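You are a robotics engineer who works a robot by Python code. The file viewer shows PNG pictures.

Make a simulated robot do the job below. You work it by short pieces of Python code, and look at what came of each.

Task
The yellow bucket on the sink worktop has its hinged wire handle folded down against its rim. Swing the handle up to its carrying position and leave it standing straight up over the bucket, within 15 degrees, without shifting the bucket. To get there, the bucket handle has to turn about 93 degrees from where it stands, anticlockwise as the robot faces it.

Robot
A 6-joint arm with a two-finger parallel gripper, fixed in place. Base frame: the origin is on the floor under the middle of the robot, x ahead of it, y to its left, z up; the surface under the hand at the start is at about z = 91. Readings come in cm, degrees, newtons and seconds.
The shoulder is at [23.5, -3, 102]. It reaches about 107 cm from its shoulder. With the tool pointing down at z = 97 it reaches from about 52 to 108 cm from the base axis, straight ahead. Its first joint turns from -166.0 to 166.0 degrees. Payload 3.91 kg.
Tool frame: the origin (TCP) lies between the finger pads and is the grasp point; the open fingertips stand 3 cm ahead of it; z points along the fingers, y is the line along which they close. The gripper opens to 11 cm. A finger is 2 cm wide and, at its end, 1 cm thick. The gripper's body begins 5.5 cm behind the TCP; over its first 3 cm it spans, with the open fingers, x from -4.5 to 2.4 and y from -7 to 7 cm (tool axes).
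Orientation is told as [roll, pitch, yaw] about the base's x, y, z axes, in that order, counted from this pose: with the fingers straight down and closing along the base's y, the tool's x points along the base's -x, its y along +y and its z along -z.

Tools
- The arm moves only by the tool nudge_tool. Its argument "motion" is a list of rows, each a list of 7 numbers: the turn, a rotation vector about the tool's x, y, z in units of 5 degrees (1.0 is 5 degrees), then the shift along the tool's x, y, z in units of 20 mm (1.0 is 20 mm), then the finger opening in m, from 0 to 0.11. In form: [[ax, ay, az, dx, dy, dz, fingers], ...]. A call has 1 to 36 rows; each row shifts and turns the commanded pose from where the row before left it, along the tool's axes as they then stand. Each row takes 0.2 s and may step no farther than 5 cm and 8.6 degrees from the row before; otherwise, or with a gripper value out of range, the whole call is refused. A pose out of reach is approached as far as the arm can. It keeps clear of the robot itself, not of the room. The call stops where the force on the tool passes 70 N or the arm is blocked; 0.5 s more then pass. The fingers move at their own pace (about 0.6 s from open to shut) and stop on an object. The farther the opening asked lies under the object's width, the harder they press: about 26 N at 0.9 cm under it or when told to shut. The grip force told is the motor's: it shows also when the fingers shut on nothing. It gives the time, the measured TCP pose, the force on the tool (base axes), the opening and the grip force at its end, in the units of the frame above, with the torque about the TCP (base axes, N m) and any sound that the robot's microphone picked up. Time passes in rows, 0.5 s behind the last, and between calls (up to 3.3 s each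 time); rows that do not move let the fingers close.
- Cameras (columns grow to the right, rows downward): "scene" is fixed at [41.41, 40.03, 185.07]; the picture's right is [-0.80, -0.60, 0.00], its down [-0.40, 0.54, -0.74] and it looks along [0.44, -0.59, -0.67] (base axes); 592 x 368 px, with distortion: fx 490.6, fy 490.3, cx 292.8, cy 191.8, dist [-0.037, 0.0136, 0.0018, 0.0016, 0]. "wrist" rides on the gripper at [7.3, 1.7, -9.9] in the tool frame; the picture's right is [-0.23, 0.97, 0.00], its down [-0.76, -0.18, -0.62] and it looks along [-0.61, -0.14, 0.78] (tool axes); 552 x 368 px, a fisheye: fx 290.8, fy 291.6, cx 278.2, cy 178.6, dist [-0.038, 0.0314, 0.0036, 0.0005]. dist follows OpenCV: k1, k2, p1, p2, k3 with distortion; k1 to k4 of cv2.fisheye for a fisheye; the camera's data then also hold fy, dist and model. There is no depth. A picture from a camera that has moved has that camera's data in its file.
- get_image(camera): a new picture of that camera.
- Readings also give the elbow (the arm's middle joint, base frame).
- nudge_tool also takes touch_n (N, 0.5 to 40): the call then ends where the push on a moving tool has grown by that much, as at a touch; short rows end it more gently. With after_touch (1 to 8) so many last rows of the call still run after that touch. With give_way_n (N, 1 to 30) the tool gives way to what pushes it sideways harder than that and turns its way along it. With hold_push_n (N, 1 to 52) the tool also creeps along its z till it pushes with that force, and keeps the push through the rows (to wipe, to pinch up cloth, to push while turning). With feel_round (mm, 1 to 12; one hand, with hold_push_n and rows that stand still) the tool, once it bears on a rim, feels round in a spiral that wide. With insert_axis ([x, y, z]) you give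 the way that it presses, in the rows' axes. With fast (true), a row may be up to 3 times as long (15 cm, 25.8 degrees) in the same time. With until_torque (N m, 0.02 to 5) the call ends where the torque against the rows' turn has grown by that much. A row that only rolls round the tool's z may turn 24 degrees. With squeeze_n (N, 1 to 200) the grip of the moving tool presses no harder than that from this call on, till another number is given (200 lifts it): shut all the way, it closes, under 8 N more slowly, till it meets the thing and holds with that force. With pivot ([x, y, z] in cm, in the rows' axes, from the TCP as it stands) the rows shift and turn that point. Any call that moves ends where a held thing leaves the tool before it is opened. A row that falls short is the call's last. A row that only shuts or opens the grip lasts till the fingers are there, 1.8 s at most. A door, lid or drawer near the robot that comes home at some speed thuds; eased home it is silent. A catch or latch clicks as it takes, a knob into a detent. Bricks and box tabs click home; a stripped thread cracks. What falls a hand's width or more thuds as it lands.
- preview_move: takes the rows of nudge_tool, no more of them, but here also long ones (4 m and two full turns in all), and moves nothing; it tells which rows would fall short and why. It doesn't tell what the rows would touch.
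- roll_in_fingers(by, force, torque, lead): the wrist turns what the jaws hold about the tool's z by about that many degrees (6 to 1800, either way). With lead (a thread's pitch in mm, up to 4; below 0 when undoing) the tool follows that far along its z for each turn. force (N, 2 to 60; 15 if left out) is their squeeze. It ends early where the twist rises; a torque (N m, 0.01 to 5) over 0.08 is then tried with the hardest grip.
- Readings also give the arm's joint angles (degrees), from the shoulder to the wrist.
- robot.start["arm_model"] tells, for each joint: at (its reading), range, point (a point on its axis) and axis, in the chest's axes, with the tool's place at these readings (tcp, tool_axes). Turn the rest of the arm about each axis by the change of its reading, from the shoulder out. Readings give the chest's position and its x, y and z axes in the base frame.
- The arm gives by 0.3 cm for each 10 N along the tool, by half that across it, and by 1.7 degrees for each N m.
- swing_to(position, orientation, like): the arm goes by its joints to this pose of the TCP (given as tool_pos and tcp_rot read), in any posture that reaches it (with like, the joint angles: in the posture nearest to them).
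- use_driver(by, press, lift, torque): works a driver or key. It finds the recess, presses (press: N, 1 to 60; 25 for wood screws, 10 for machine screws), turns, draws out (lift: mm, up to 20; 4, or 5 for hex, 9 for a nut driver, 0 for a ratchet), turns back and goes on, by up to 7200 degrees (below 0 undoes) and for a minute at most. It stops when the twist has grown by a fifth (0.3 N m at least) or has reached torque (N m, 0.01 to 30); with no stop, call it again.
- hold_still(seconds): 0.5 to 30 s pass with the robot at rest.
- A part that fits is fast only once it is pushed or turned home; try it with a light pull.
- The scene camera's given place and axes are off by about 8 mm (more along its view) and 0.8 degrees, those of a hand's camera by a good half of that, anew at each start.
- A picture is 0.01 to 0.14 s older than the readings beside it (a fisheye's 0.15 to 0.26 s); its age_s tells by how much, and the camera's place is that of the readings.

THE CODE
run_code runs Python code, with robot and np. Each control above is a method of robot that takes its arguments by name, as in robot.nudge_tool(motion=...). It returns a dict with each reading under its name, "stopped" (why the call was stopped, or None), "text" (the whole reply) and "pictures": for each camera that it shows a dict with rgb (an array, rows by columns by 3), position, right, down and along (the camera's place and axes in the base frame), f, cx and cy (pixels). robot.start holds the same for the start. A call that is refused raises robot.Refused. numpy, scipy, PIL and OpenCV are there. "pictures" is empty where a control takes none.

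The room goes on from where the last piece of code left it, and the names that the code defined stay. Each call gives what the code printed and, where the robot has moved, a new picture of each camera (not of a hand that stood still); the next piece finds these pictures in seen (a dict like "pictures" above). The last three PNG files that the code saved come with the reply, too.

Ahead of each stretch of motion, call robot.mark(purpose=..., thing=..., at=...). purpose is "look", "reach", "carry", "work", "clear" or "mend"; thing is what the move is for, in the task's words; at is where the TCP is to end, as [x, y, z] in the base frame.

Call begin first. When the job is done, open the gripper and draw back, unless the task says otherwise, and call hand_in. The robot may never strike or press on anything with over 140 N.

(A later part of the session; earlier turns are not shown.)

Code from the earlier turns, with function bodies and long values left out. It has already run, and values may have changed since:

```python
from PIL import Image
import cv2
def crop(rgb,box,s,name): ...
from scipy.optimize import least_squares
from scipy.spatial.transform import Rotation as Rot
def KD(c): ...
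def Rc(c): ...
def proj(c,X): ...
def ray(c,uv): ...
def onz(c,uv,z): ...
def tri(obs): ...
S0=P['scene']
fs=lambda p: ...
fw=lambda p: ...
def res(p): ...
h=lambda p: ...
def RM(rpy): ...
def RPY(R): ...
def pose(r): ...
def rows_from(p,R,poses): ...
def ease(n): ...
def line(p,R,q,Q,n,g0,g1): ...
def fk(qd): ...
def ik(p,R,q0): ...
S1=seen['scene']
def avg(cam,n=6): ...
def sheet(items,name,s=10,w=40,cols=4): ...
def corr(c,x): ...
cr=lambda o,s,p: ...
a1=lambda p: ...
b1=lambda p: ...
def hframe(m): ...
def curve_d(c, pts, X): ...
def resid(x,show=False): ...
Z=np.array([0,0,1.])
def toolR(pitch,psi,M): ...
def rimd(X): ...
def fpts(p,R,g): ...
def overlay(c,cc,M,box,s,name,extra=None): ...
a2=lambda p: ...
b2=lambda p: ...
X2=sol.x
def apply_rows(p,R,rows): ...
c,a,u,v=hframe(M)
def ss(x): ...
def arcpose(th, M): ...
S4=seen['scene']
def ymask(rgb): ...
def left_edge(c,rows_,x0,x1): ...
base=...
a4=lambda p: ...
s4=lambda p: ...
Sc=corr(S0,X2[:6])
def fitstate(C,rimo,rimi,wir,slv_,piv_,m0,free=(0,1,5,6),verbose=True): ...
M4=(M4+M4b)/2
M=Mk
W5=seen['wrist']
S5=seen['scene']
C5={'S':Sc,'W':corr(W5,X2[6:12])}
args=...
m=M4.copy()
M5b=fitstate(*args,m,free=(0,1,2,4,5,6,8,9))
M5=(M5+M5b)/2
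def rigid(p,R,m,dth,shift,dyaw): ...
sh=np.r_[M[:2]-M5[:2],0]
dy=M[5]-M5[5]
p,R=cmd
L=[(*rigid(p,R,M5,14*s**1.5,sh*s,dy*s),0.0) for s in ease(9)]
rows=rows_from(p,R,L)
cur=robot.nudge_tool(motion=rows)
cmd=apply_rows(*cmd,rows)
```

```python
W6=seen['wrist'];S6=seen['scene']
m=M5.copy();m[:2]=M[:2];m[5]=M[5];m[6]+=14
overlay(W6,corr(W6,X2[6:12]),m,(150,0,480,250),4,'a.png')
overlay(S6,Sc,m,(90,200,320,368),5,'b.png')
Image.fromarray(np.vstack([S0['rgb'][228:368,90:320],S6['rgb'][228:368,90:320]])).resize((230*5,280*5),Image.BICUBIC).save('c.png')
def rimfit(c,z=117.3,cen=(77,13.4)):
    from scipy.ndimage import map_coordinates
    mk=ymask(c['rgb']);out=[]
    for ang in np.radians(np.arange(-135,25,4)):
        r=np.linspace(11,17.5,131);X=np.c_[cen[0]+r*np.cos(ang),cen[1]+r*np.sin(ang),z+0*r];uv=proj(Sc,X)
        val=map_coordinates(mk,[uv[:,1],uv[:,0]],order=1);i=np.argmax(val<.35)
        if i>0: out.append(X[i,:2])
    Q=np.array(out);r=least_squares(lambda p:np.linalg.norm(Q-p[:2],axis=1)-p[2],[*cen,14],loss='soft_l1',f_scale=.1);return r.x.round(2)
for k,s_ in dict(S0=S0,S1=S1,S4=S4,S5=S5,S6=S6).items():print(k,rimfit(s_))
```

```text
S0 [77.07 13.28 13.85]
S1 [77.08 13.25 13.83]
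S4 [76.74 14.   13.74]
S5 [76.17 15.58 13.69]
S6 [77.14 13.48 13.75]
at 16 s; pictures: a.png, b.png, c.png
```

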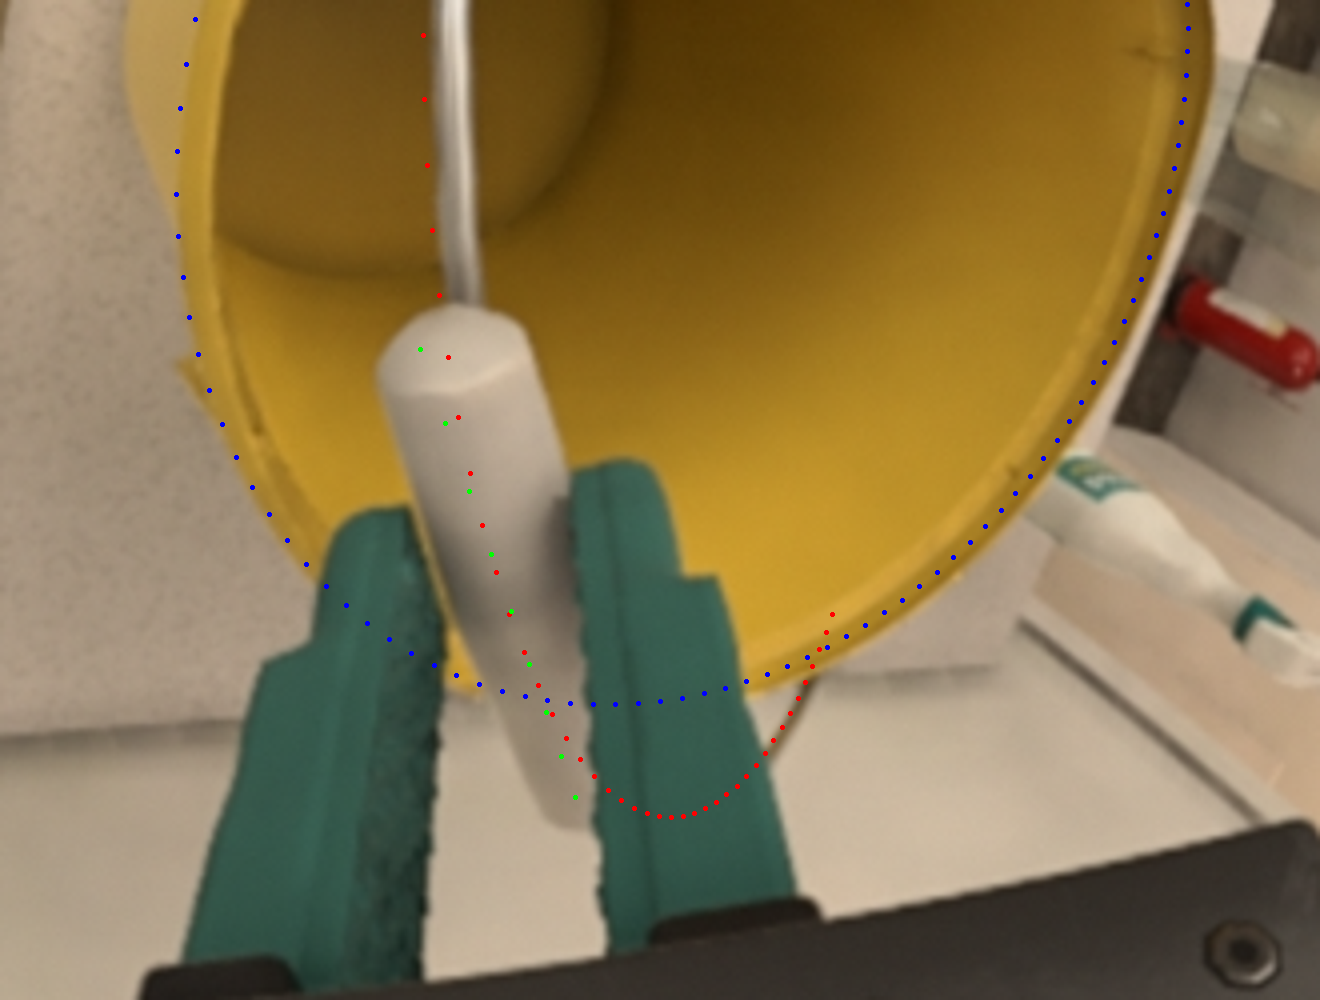

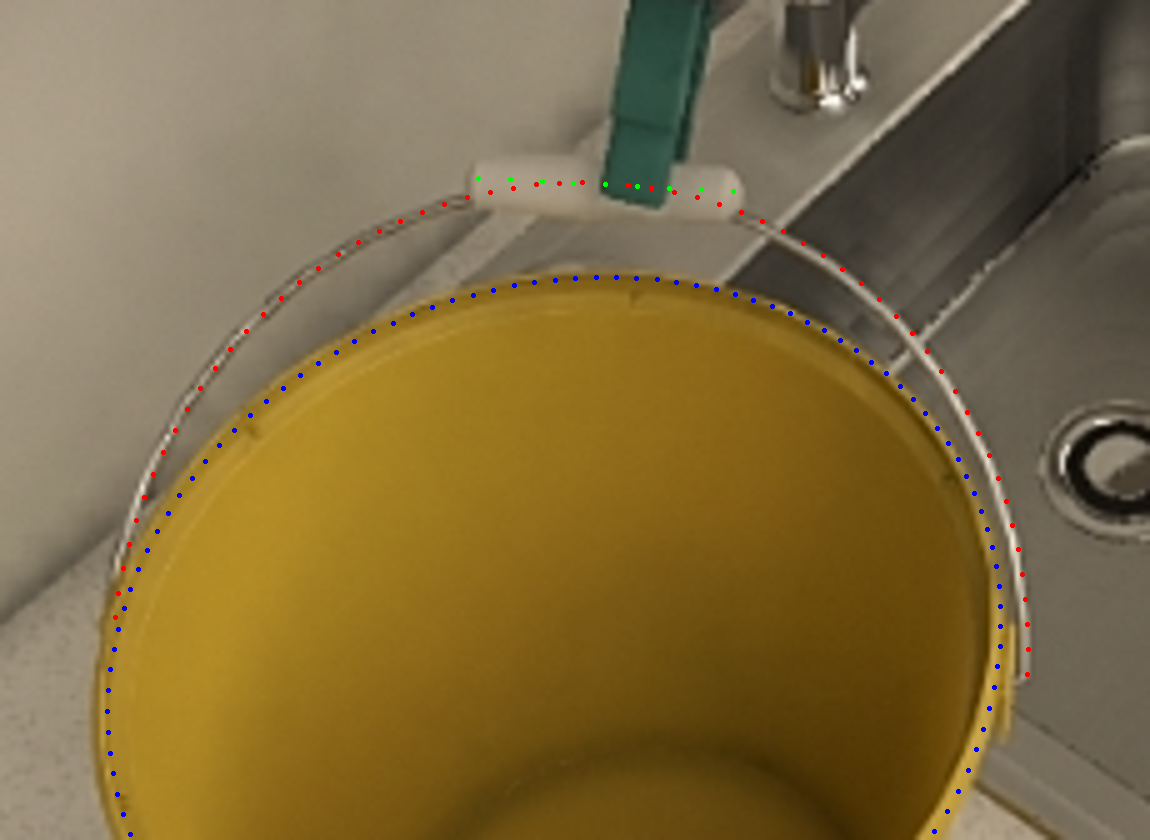

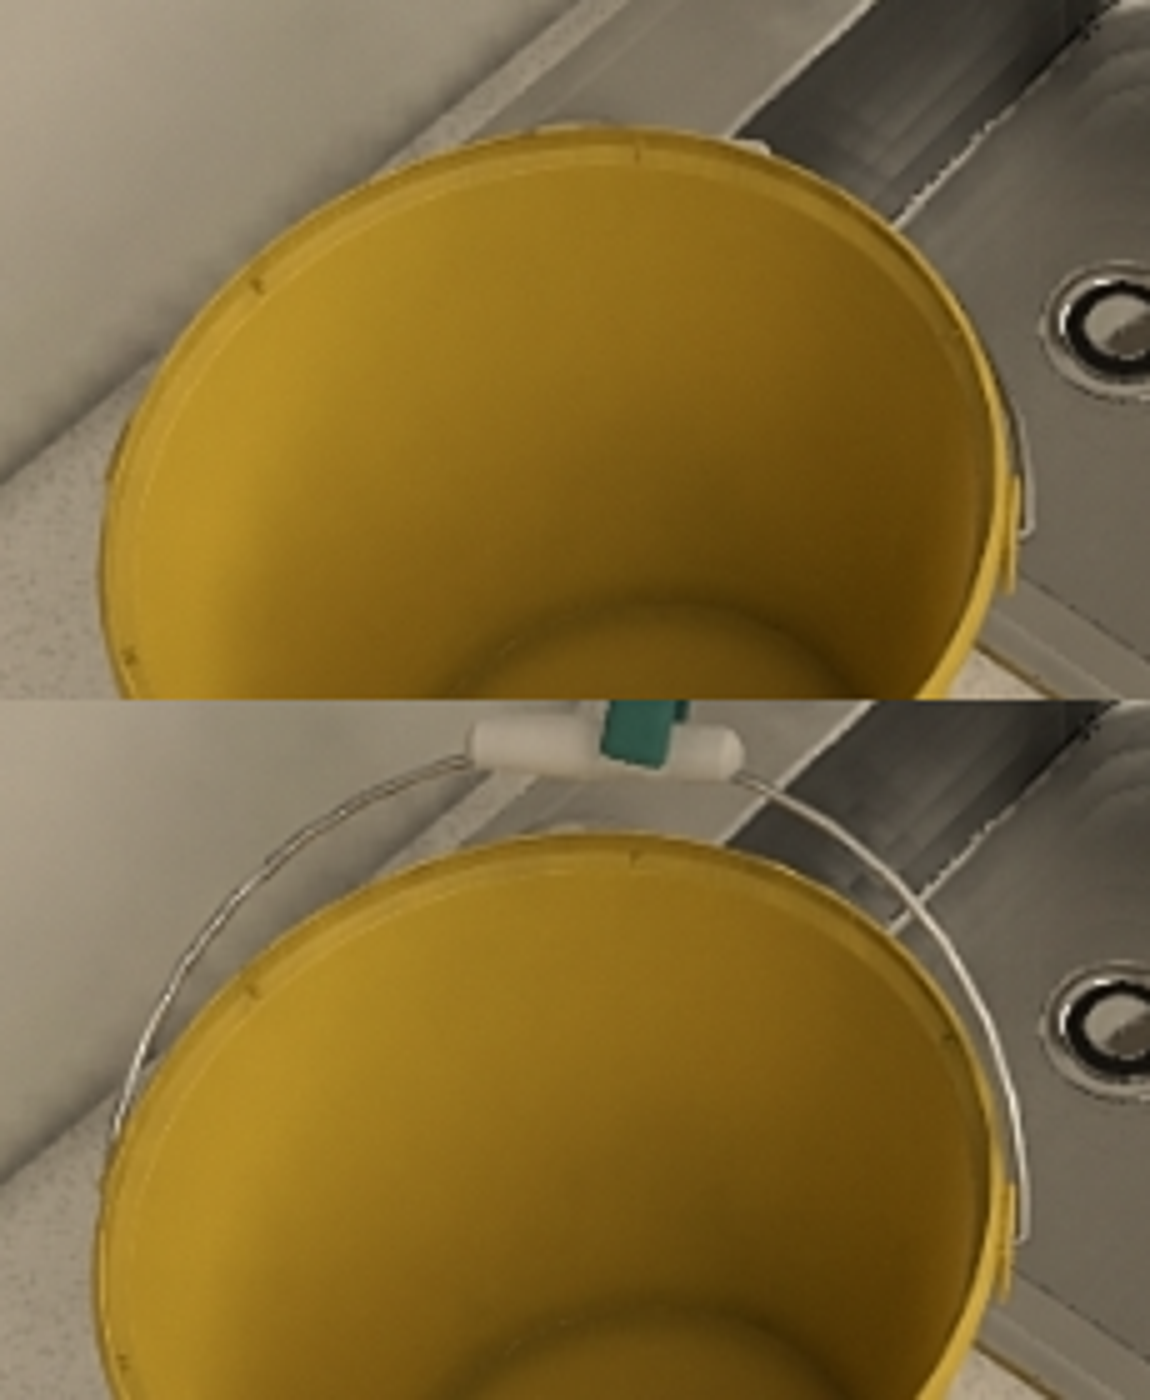

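```python
M6=m.copy()
p,R=cmd
L=[(*rigid(p,R,M6,(90-M6[6])*s,np.array([0,-.2,0])*s,0),0.0) for s in ease(18)]
q=np.array(cur['joint angles'])
for pq,Q,_ in L[2::3]:
    q,_=ik(pq,Q,q);print(pq.round(1),q.round(0),fk(q)[2][5].round(0))
rows=rows_from(p,R,L);pv=robot.preview_move(motion=rows)['text'];print(pv)
assert 'every row' in pv
robot.mark(purpose='work',thing='bucket handle',at=L[-1][0].round(1).tolist())
cur=robot.nudge_tool(motion=rows);print(cur['text']);cur7=cur
cmd=apply_rows(*cmd,rows);print(cmd[0],RPY(cmd[1]))
```

```text
[ 82.    2.3 127.9] [  3.  18.   0.  72.  24.  96. -31.] [ 83.  -6. 147.]
[ 80.8   4.2 129.7] [ -2.  13.  -0.  73.  16.  91. -28.] [ 80.  -1. 149.]
[ 78.9   7.  131.5] [ -9.   9.  -0.  77.   3.  86. -23.] [ 76.   5. 152.]
[ 76.8  10.1 132.5] [-18.   5.  -0.  81. -10.  82. -15.] [ 71.  12. 152.]
[ 75.2  12.5 132.7] [-25.   3.  -0.  84. -22.  80.  -8.] [ 68.  17. 151.]
[ 74.6  13.5 132.6] [-28.   2.  -0.  86. -26.  80.  -5.] [ 67.  19. 151.]
every row is in reach
time_s: 19.9
tool_pos: [74.63, 13.67, 132.95]
tcp_rot: [-27.7, -9.6, 36.6]
contact_force: [1.8, 0.8, 8.6]
moment: [-0.14, -0.06, 0.03]
opening: 1.74
gripper_force: 12.6
joint angles: [-27.6, 2.1, 0.0, 85.3, -26.3, 79.7, -4.9]
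elbow: [28.5, -0.33, 144.87]
joints allow a turn about the tool's z of: [170.0, -160.0]
chest position: [23.57, -0.08, 102.04]
chest axes: [[1.0, 0.0, 0.0001], [0.0, 1.0, 0.0], [-0.0001, 0.0, 1.0]]
[ 74.55306451  13.53070606 132.63578042] [-27.57138955  -9.28410914  36.58701863]
at 20 s; pictures: scene, wrist
```

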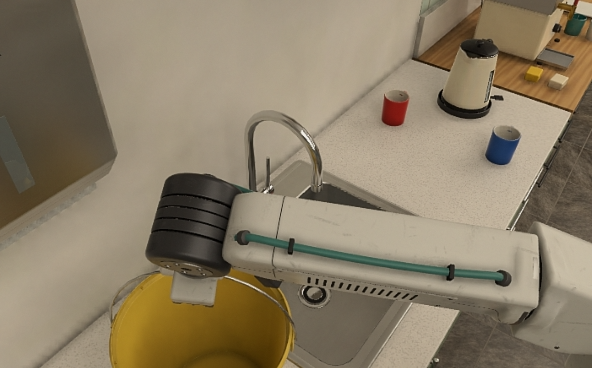

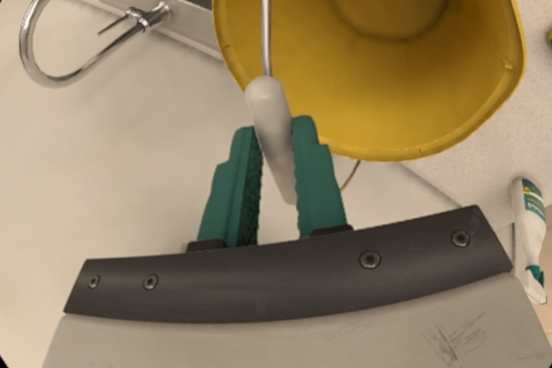

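```python
W7=seen['wrist'];S7=seen['scene']
m=M6.copy();m[6]=90
overlay(W7,corr(W7,X2[6:12]),m,(200,0,540,250),4,'a.png')
overlay(S7,Sc,m,(90,200,320,368),5,'b.png')
Image.fromarray(np.vstack([S0['rgb'][228:368,90:320],S7['rgb'][228:368,90:320]])).resize((230*5,280*5),Image.BICUBIC).save('c.png')
```

```text
at 20 s; pictures: a.png, b.png, c.png
```

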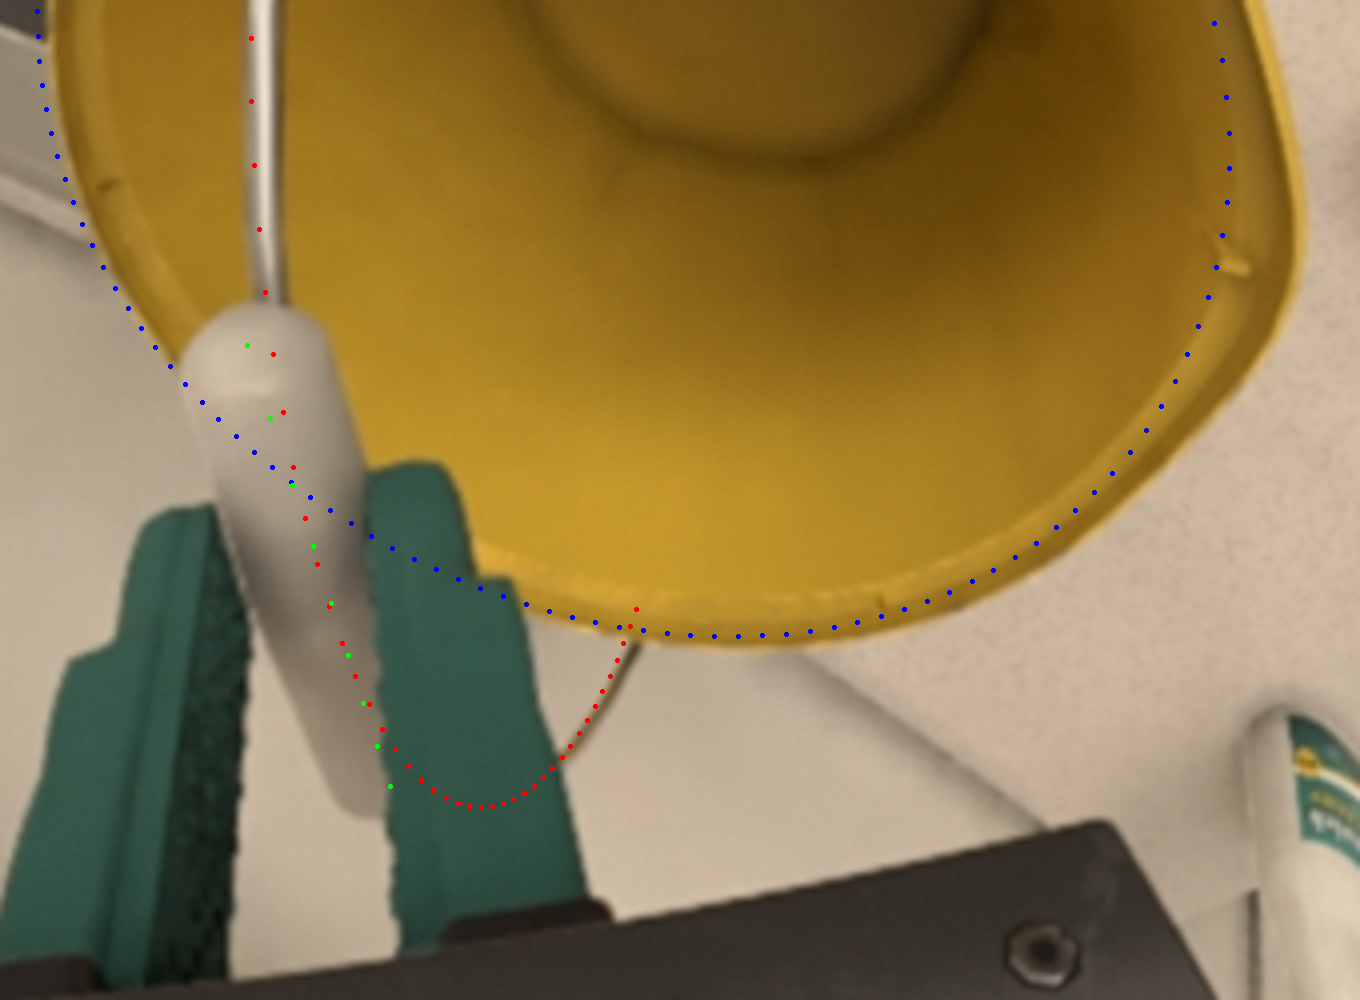

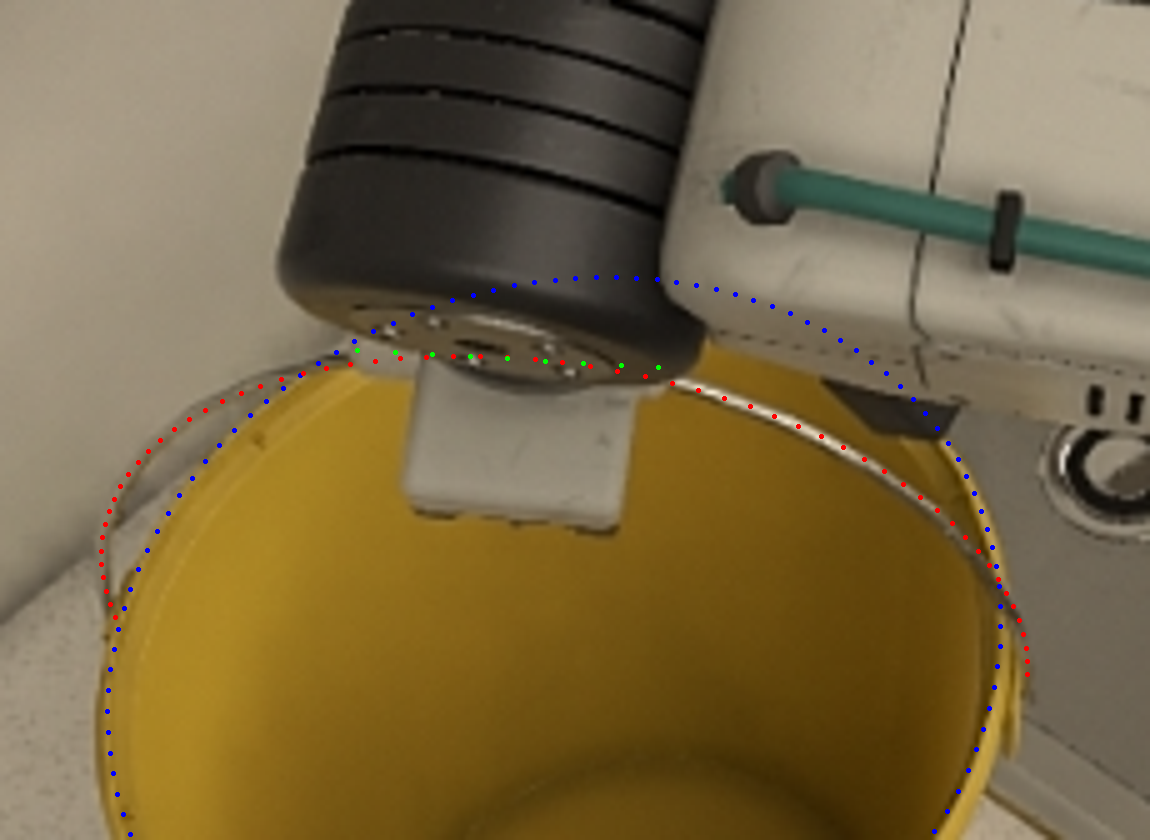

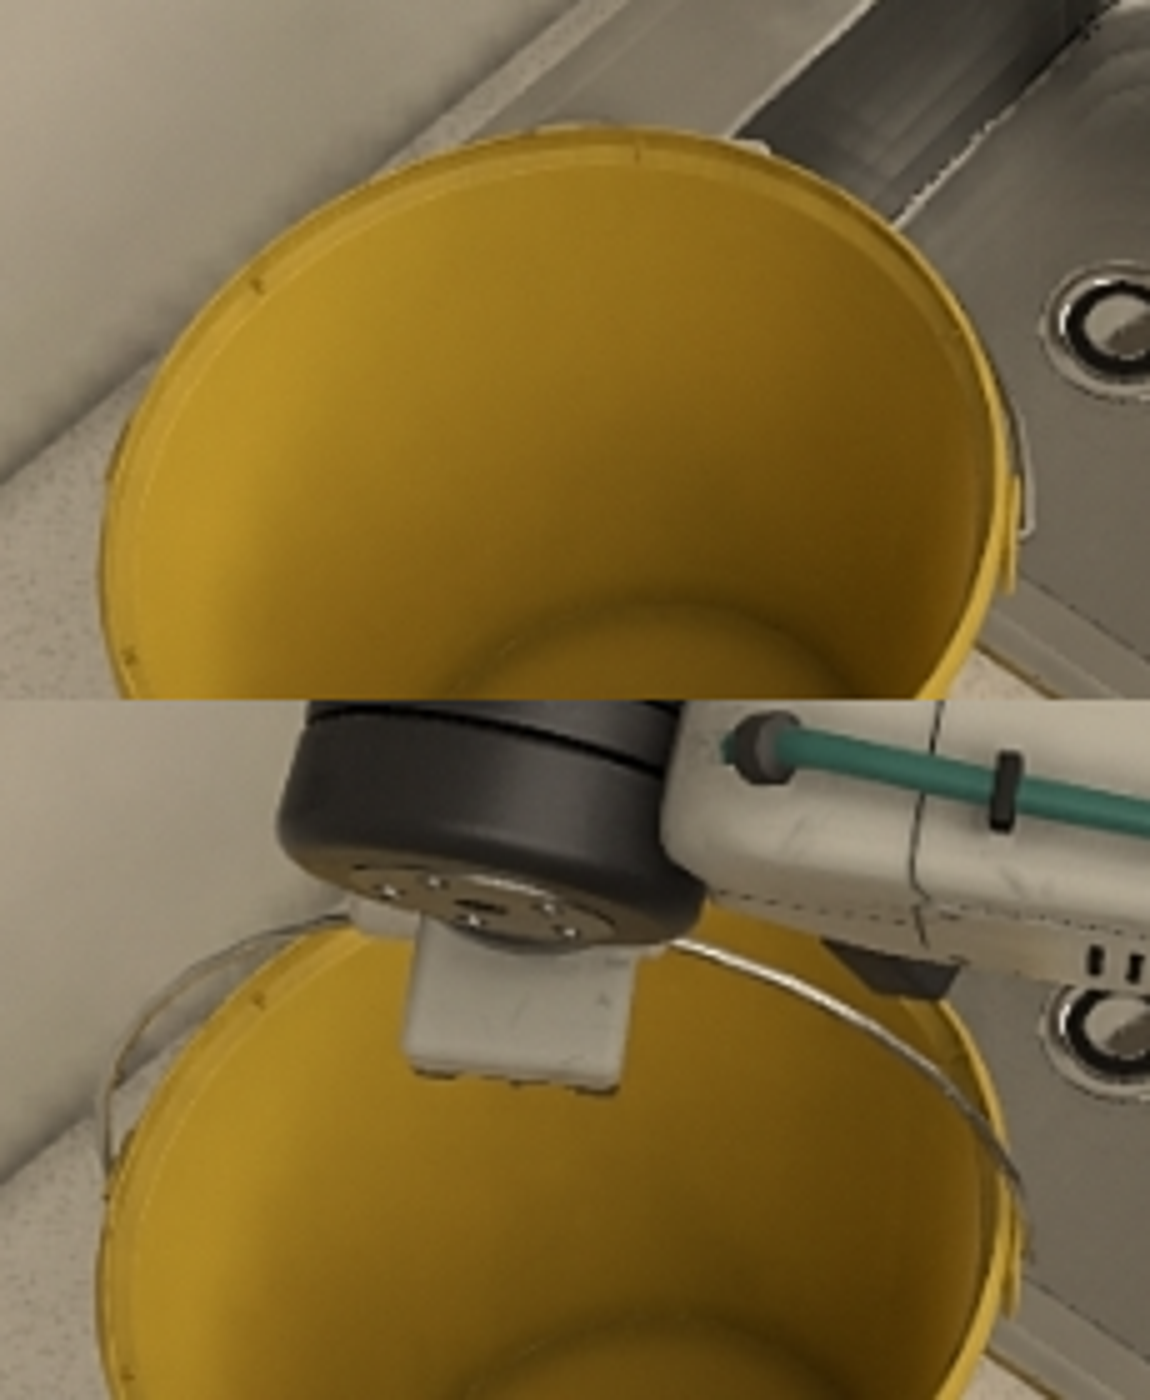

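```python
a7=lambda p:cr([200,0],4,p)
C7={'S':Sc,'W':corr(W7,X2[6:12])}
args=(C7,{'W':a7([[47,20],[62,130],[100,245],[165,350],[560,622],[740,648],[880,632],[1000,590]]),'S':s4([[96,720],[165,515],[250,410],[975,480],[985,770]])},{},
{'W':a7([[266,10],[265,110],[266,220],[271,295],[625,668],[580,743]]),'S':s4([[750,407],[850,455],[930,505],[330,360],[250,378],[180,417],[125,480],[104,550]])},
[('W',-1,a7((255,352)))],[])
M7=fitstate(*args,m)
for n,p0,p1,z in [('mk1',(257,285),(258,300),116.3),('mk3',(129,659),(129,675),116.3),('lug',(1006,592),(1010,615),116),('fpiv',(108,478),(106,495),116)]:
    print(n,(onz(Sc,fs(p1),z)-onz(Sc,fs(p0),z)).round(2))
c7,a7_,u7,v7=hframe(M7);Sg=c7+M7[9]*v7
off=(c-c7)@u7;dth=np.degrees(off/M7[9]);print(off,dth)
assert 0<dth<4
p,R=cmd;L=[]
for s in ease(4):
    Q=Rot.from_rotvec(-a7_*np.radians(dth*s**2)).as_matrix();L.append((Sg+Q@(p-Sg)+Z*.33*s**.5,Q@R,0.0))
rows=rows_from(p,R,L)
robot.mark(purpose='work',thing='bucket handle',at=L[-1][0].round(1).tolist())
cur=robot.nudge_tool(motion=rows);print(cur['text']);cur8=cur
cmd=apply_rows(*cmd,rows);print(cmd[0],RPY(cmd[1]))
```

```text
rimW [-0.5 -0.9 -0.3 -0.6  0.  -0.4 -1.1 -1. ]
rimS [-0.5 -0.5  0.8  1.1  0.3]
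wireW [-0.  -0.2  0.2  0.3  0.2  0.2]
wireS [ 0.6  0.6  1.3  1.   1.5  1.1  0.1 -0.6]
slv [-0.9 -1.7]
[ 76.68  13.81 117.14  13.59 115.5   32.46  87.69  14.46  14.56  14.51
   4.16]
mk1 [[-0.5   0.39  0.  ]]
mk3 [[-0.41  0.33  0.  ]]
lug [[-0.55  0.54  0.  ]]
fpiv [[-0.44  0.43  0.  ]]
0.5774361632049413 2.280188297944084
time_s: 21.1
tool_pos: [74.61, 13.72, 132.93]
tcp_rot: [-29.6, -9.4, 37.0]
contact_force: [0.4, 0.1, 2.9]
moment: [-0.04, -0.03, 0.03]
opening: 1.73
gripper_force: 12.3
joint angles: [-28.4, 2.0, 0.0, 85.9, -28.4, 79.5, -4.0]
elbow: [28.6, -0.53, 144.86]
joints allow a turn about the tool's z of: [170.0, -160.0]
chest position: [23.58, -0.08, 102.03]
chest axes: [[1.0, 0.0, 0.0], [0.0, 1.0, 0.0], [0.0, 0.0, 1.0]]
[ 74.49738116  13.61825246 132.90425518] [-29.87474284  -9.11260473  36.95526502]
at 21 s; pictures: scene, wrist
```

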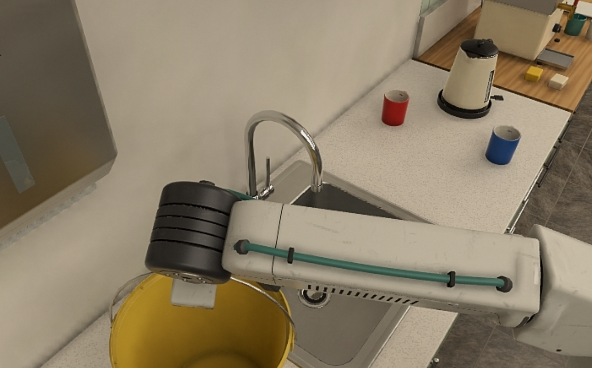

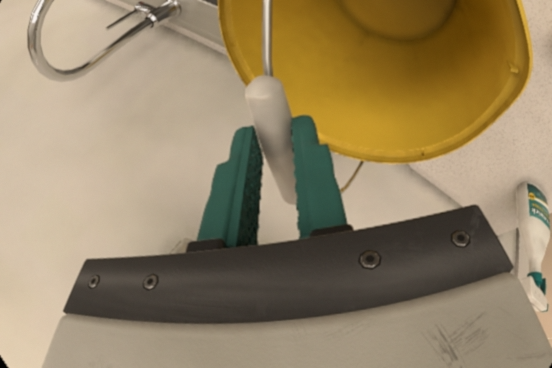

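```python
W8=seen['wrist'];S8=seen['scene']
p,R=cmd
L=[(p+Z*.06,R,.07),(p+Z*.12,R,.07),(p+Z*.18,R,.07),(p+Z*.3,R,.07)]
P0=p+Z*.3;P1=P0-9*R[:,2]+Z*2;P2=np.array([65,2,145.]);Re=RM((0,0,20))
rv=Rot.from_matrix(Re@R.T).as_rotvec()
for s in ease(13):
    L.append(((1-s)**2*P0+2*s*(1-s)*P1+s*s*P2,Rot.from_rotvec(rv*s*s).as_matrix()@R,.07+.04*s))
rows=rows_from(p,R,L);pv=robot.preview_move(motion=rows)['text'];print(pv)
assert 'every row' in pv
robot.mark(purpose='clear',thing='bucket handle',at=P2.tolist())
cur=robot.nudge_tool(motion=rows);print(cur['text']);cur9=cur
cmd=apply_rows(*cmd,rows)
```

```text
every row is in reach
time_s: 26.6
tool_pos: [65.1, 2.18, 145.0]
tcp_rot: [0.1, 0.1, 20.0]
contact_force: [0.0, -0.6, 0.9]
moment: [0.01, -0.04, 0.01]
opening: 11.0
gripper_force: 0.0
joint angles: [-7.0, -0.4, 0.0, 67.6, 0.1, 112.9, -13.1]
elbow: [27.4, -2.48, 145.12]
joints allow a turn about the tool's z of: [180.0, -160.0]
chest position: [23.58, -0.08, 102.03]
chest axes: [[1.0, 0.0, 0.0], [0.0, 1.0, 0.0], [0.0, 0.0, 1.0]]
at 27 s; pictures: scene, wrist
```

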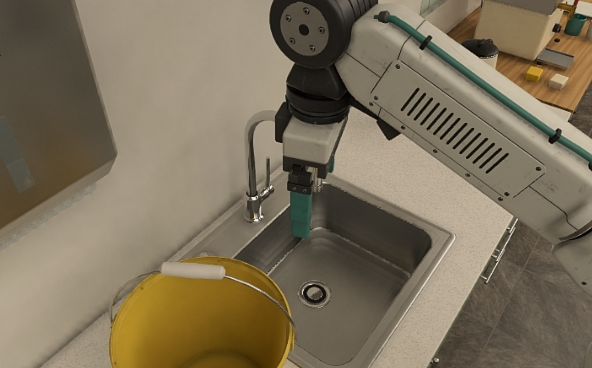

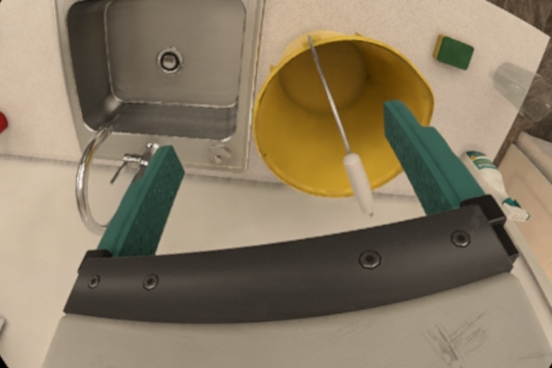

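```python
W9=seen['wrist'];S9=seen['scene']
r=robot.hold_still(seconds=2)
W10=robot.get_image(camera='wrist')['pictures']['wrist'];S10=robot.get_image(camera='scene')['pictures']['scene']
g=lambda c,b:cv2.cvtColor(c['rgb'][b[1]:b[3],b[0]:b[2]],cv2.COLOR_RGB2GRAY).astype(np.float32)
for A,B,b in((W9,W10,(335,140,380,190)),(S9,S10,(158,258,230,284))):
    print('drift px',cv2.findTransformECC(g(A,b),g(B,b),np.eye(2,3,dtype=np.float32),cv2.MOTION_TRANSLATION)[1][:,2])
overlay(W10,corr(W10,X2[6:12]),M7,(240,20,450,230),5,'a.png')
overlay(S10,Sc,M7,(90,200,320,368),5,'b.png')
Image.fromarray(np.vstack([S0['rgb'][228:368,90:320],S10['rgb'][228:368,90:320]])).resize((230*5,280*5),Image.BICUBIC).save('c.png')
```

```text
drift px [-0.00399805  0.09393023]
drift px [-0.02696427  0.01426813]
at 29 s; pictures: scene, wrist, a.png, b.png, c.png
```

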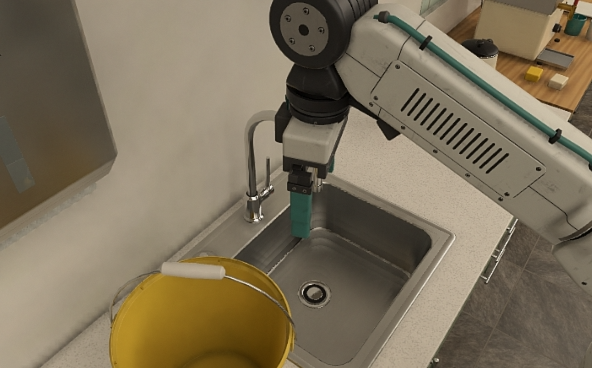

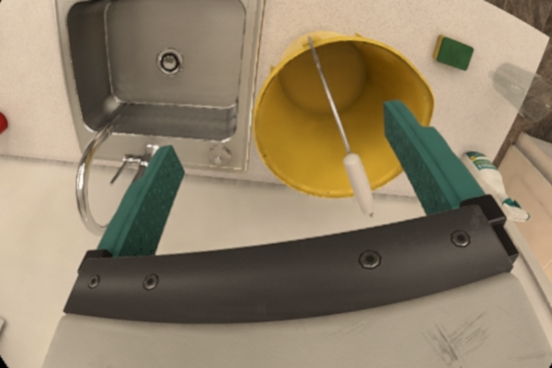

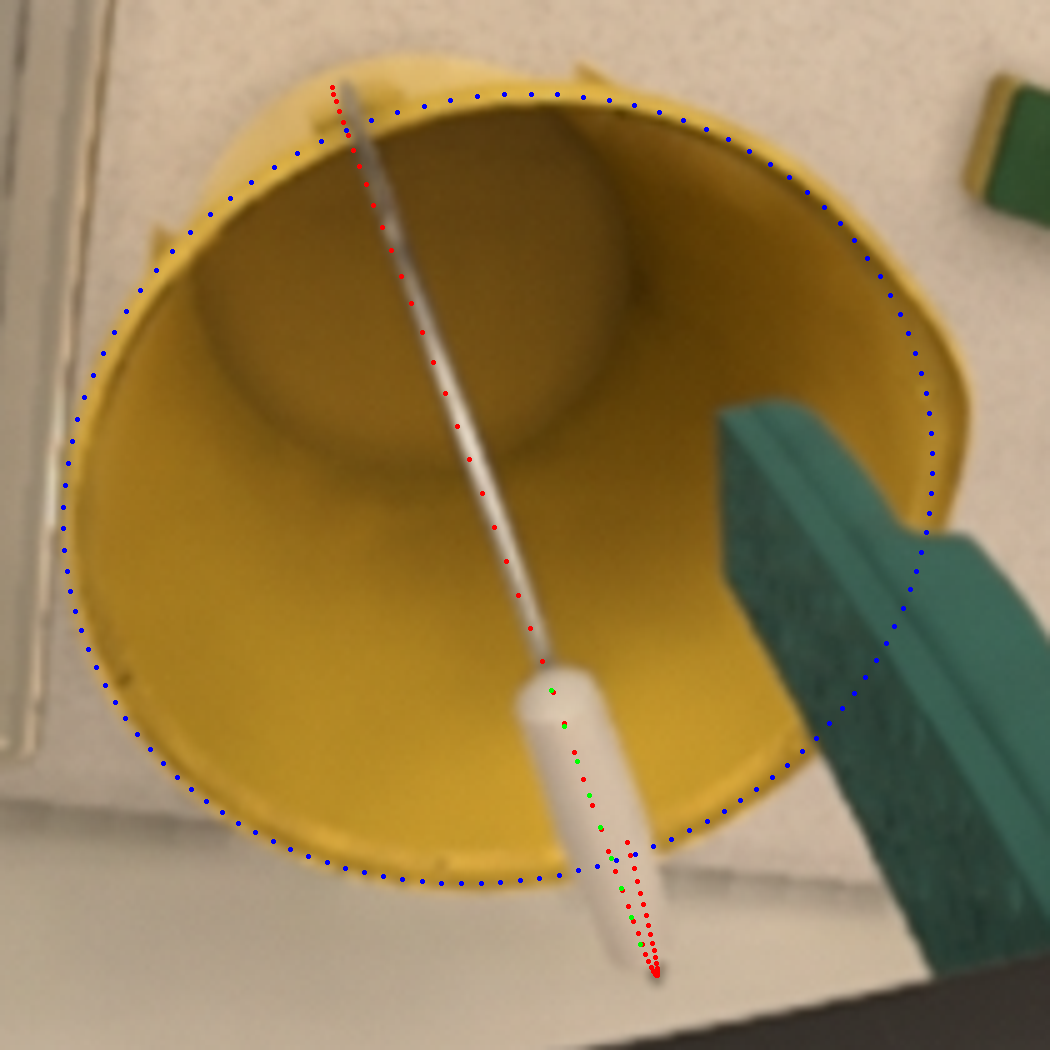

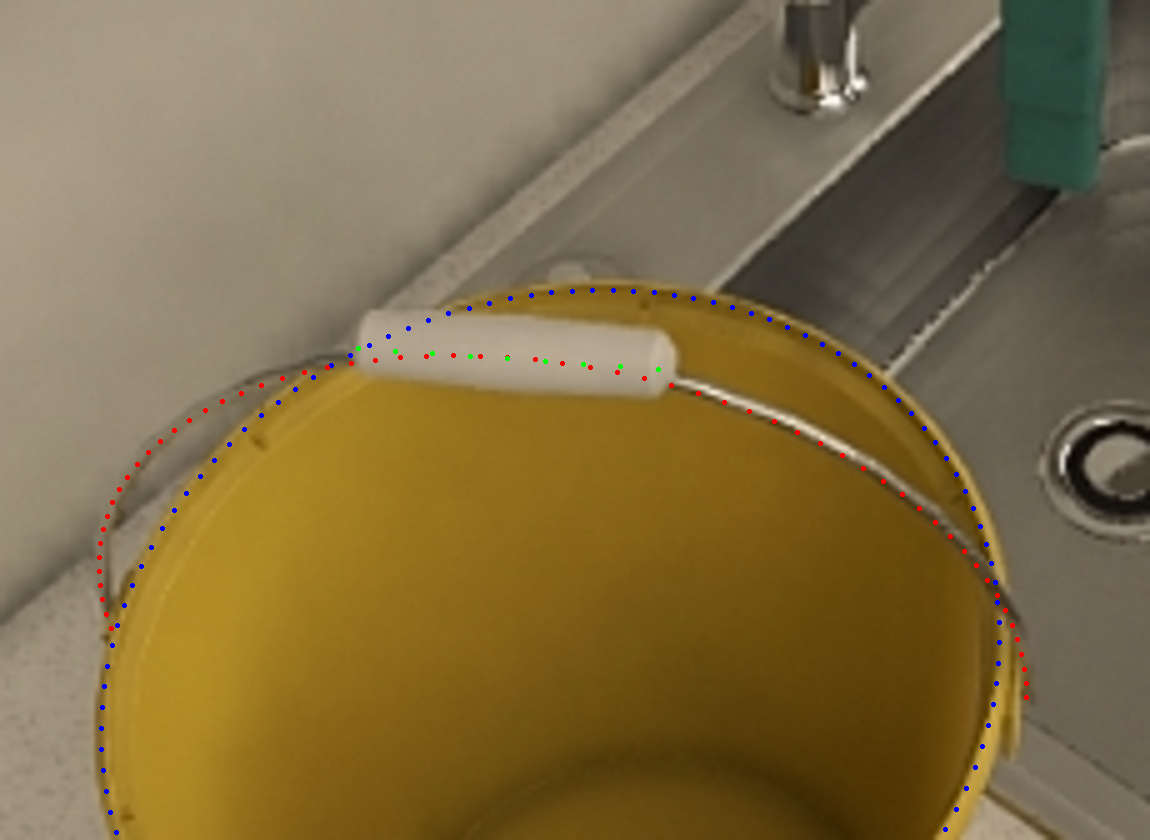

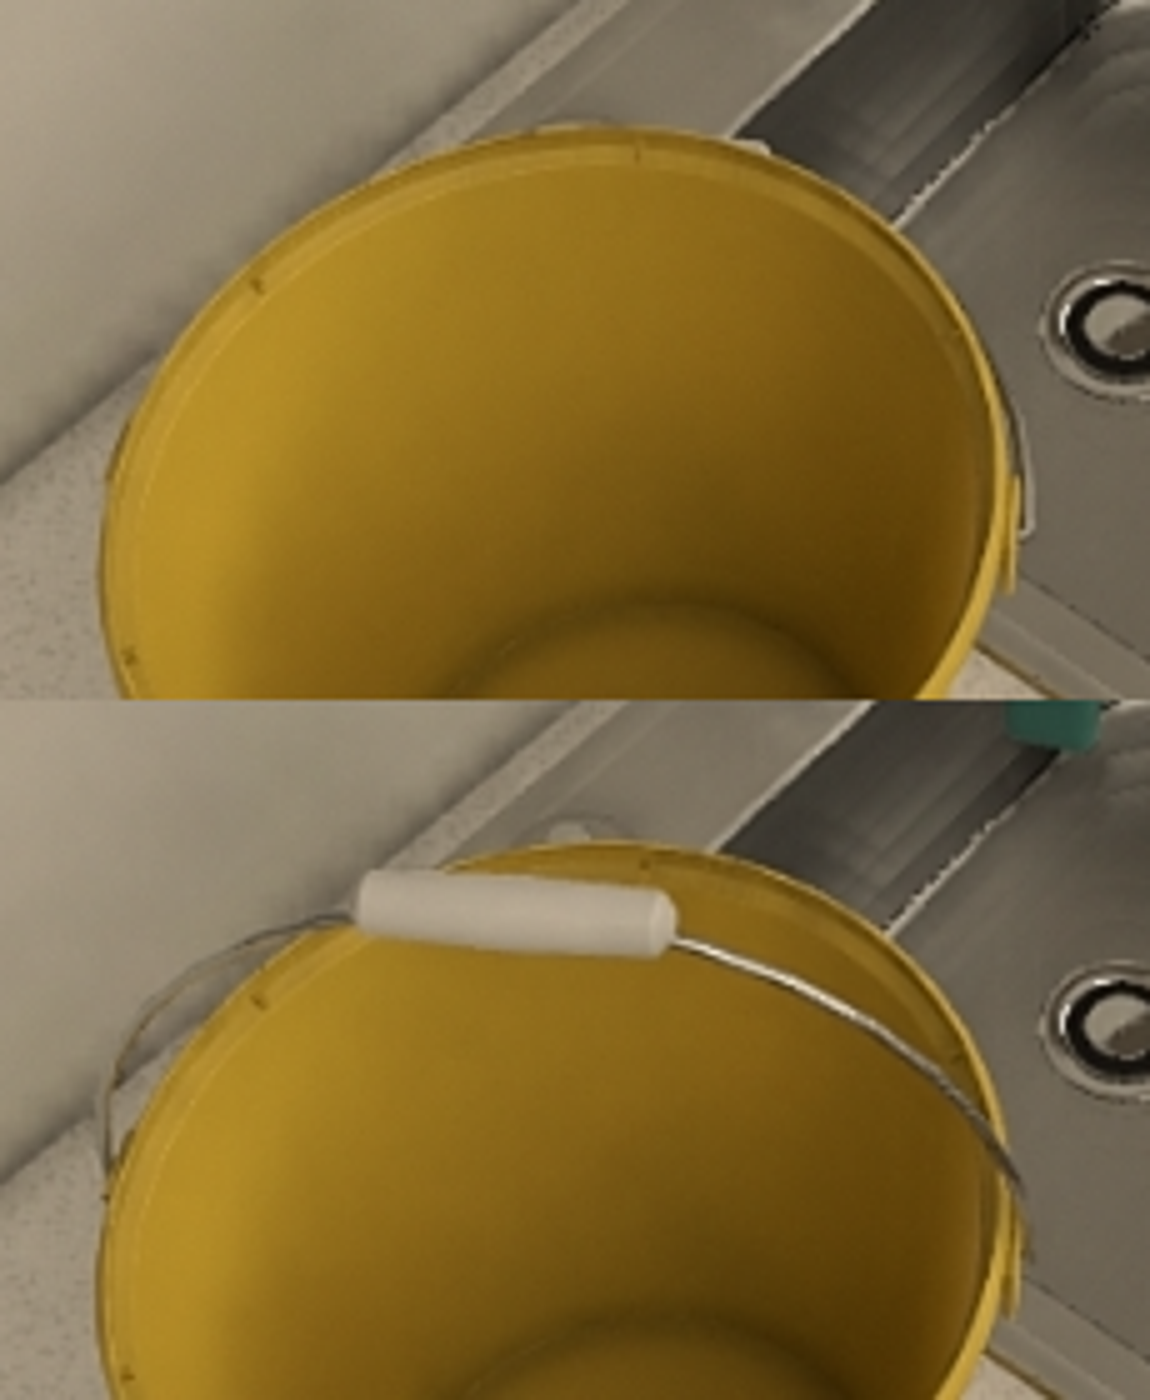

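Request:
hand_in()

```text
Handed in.
```

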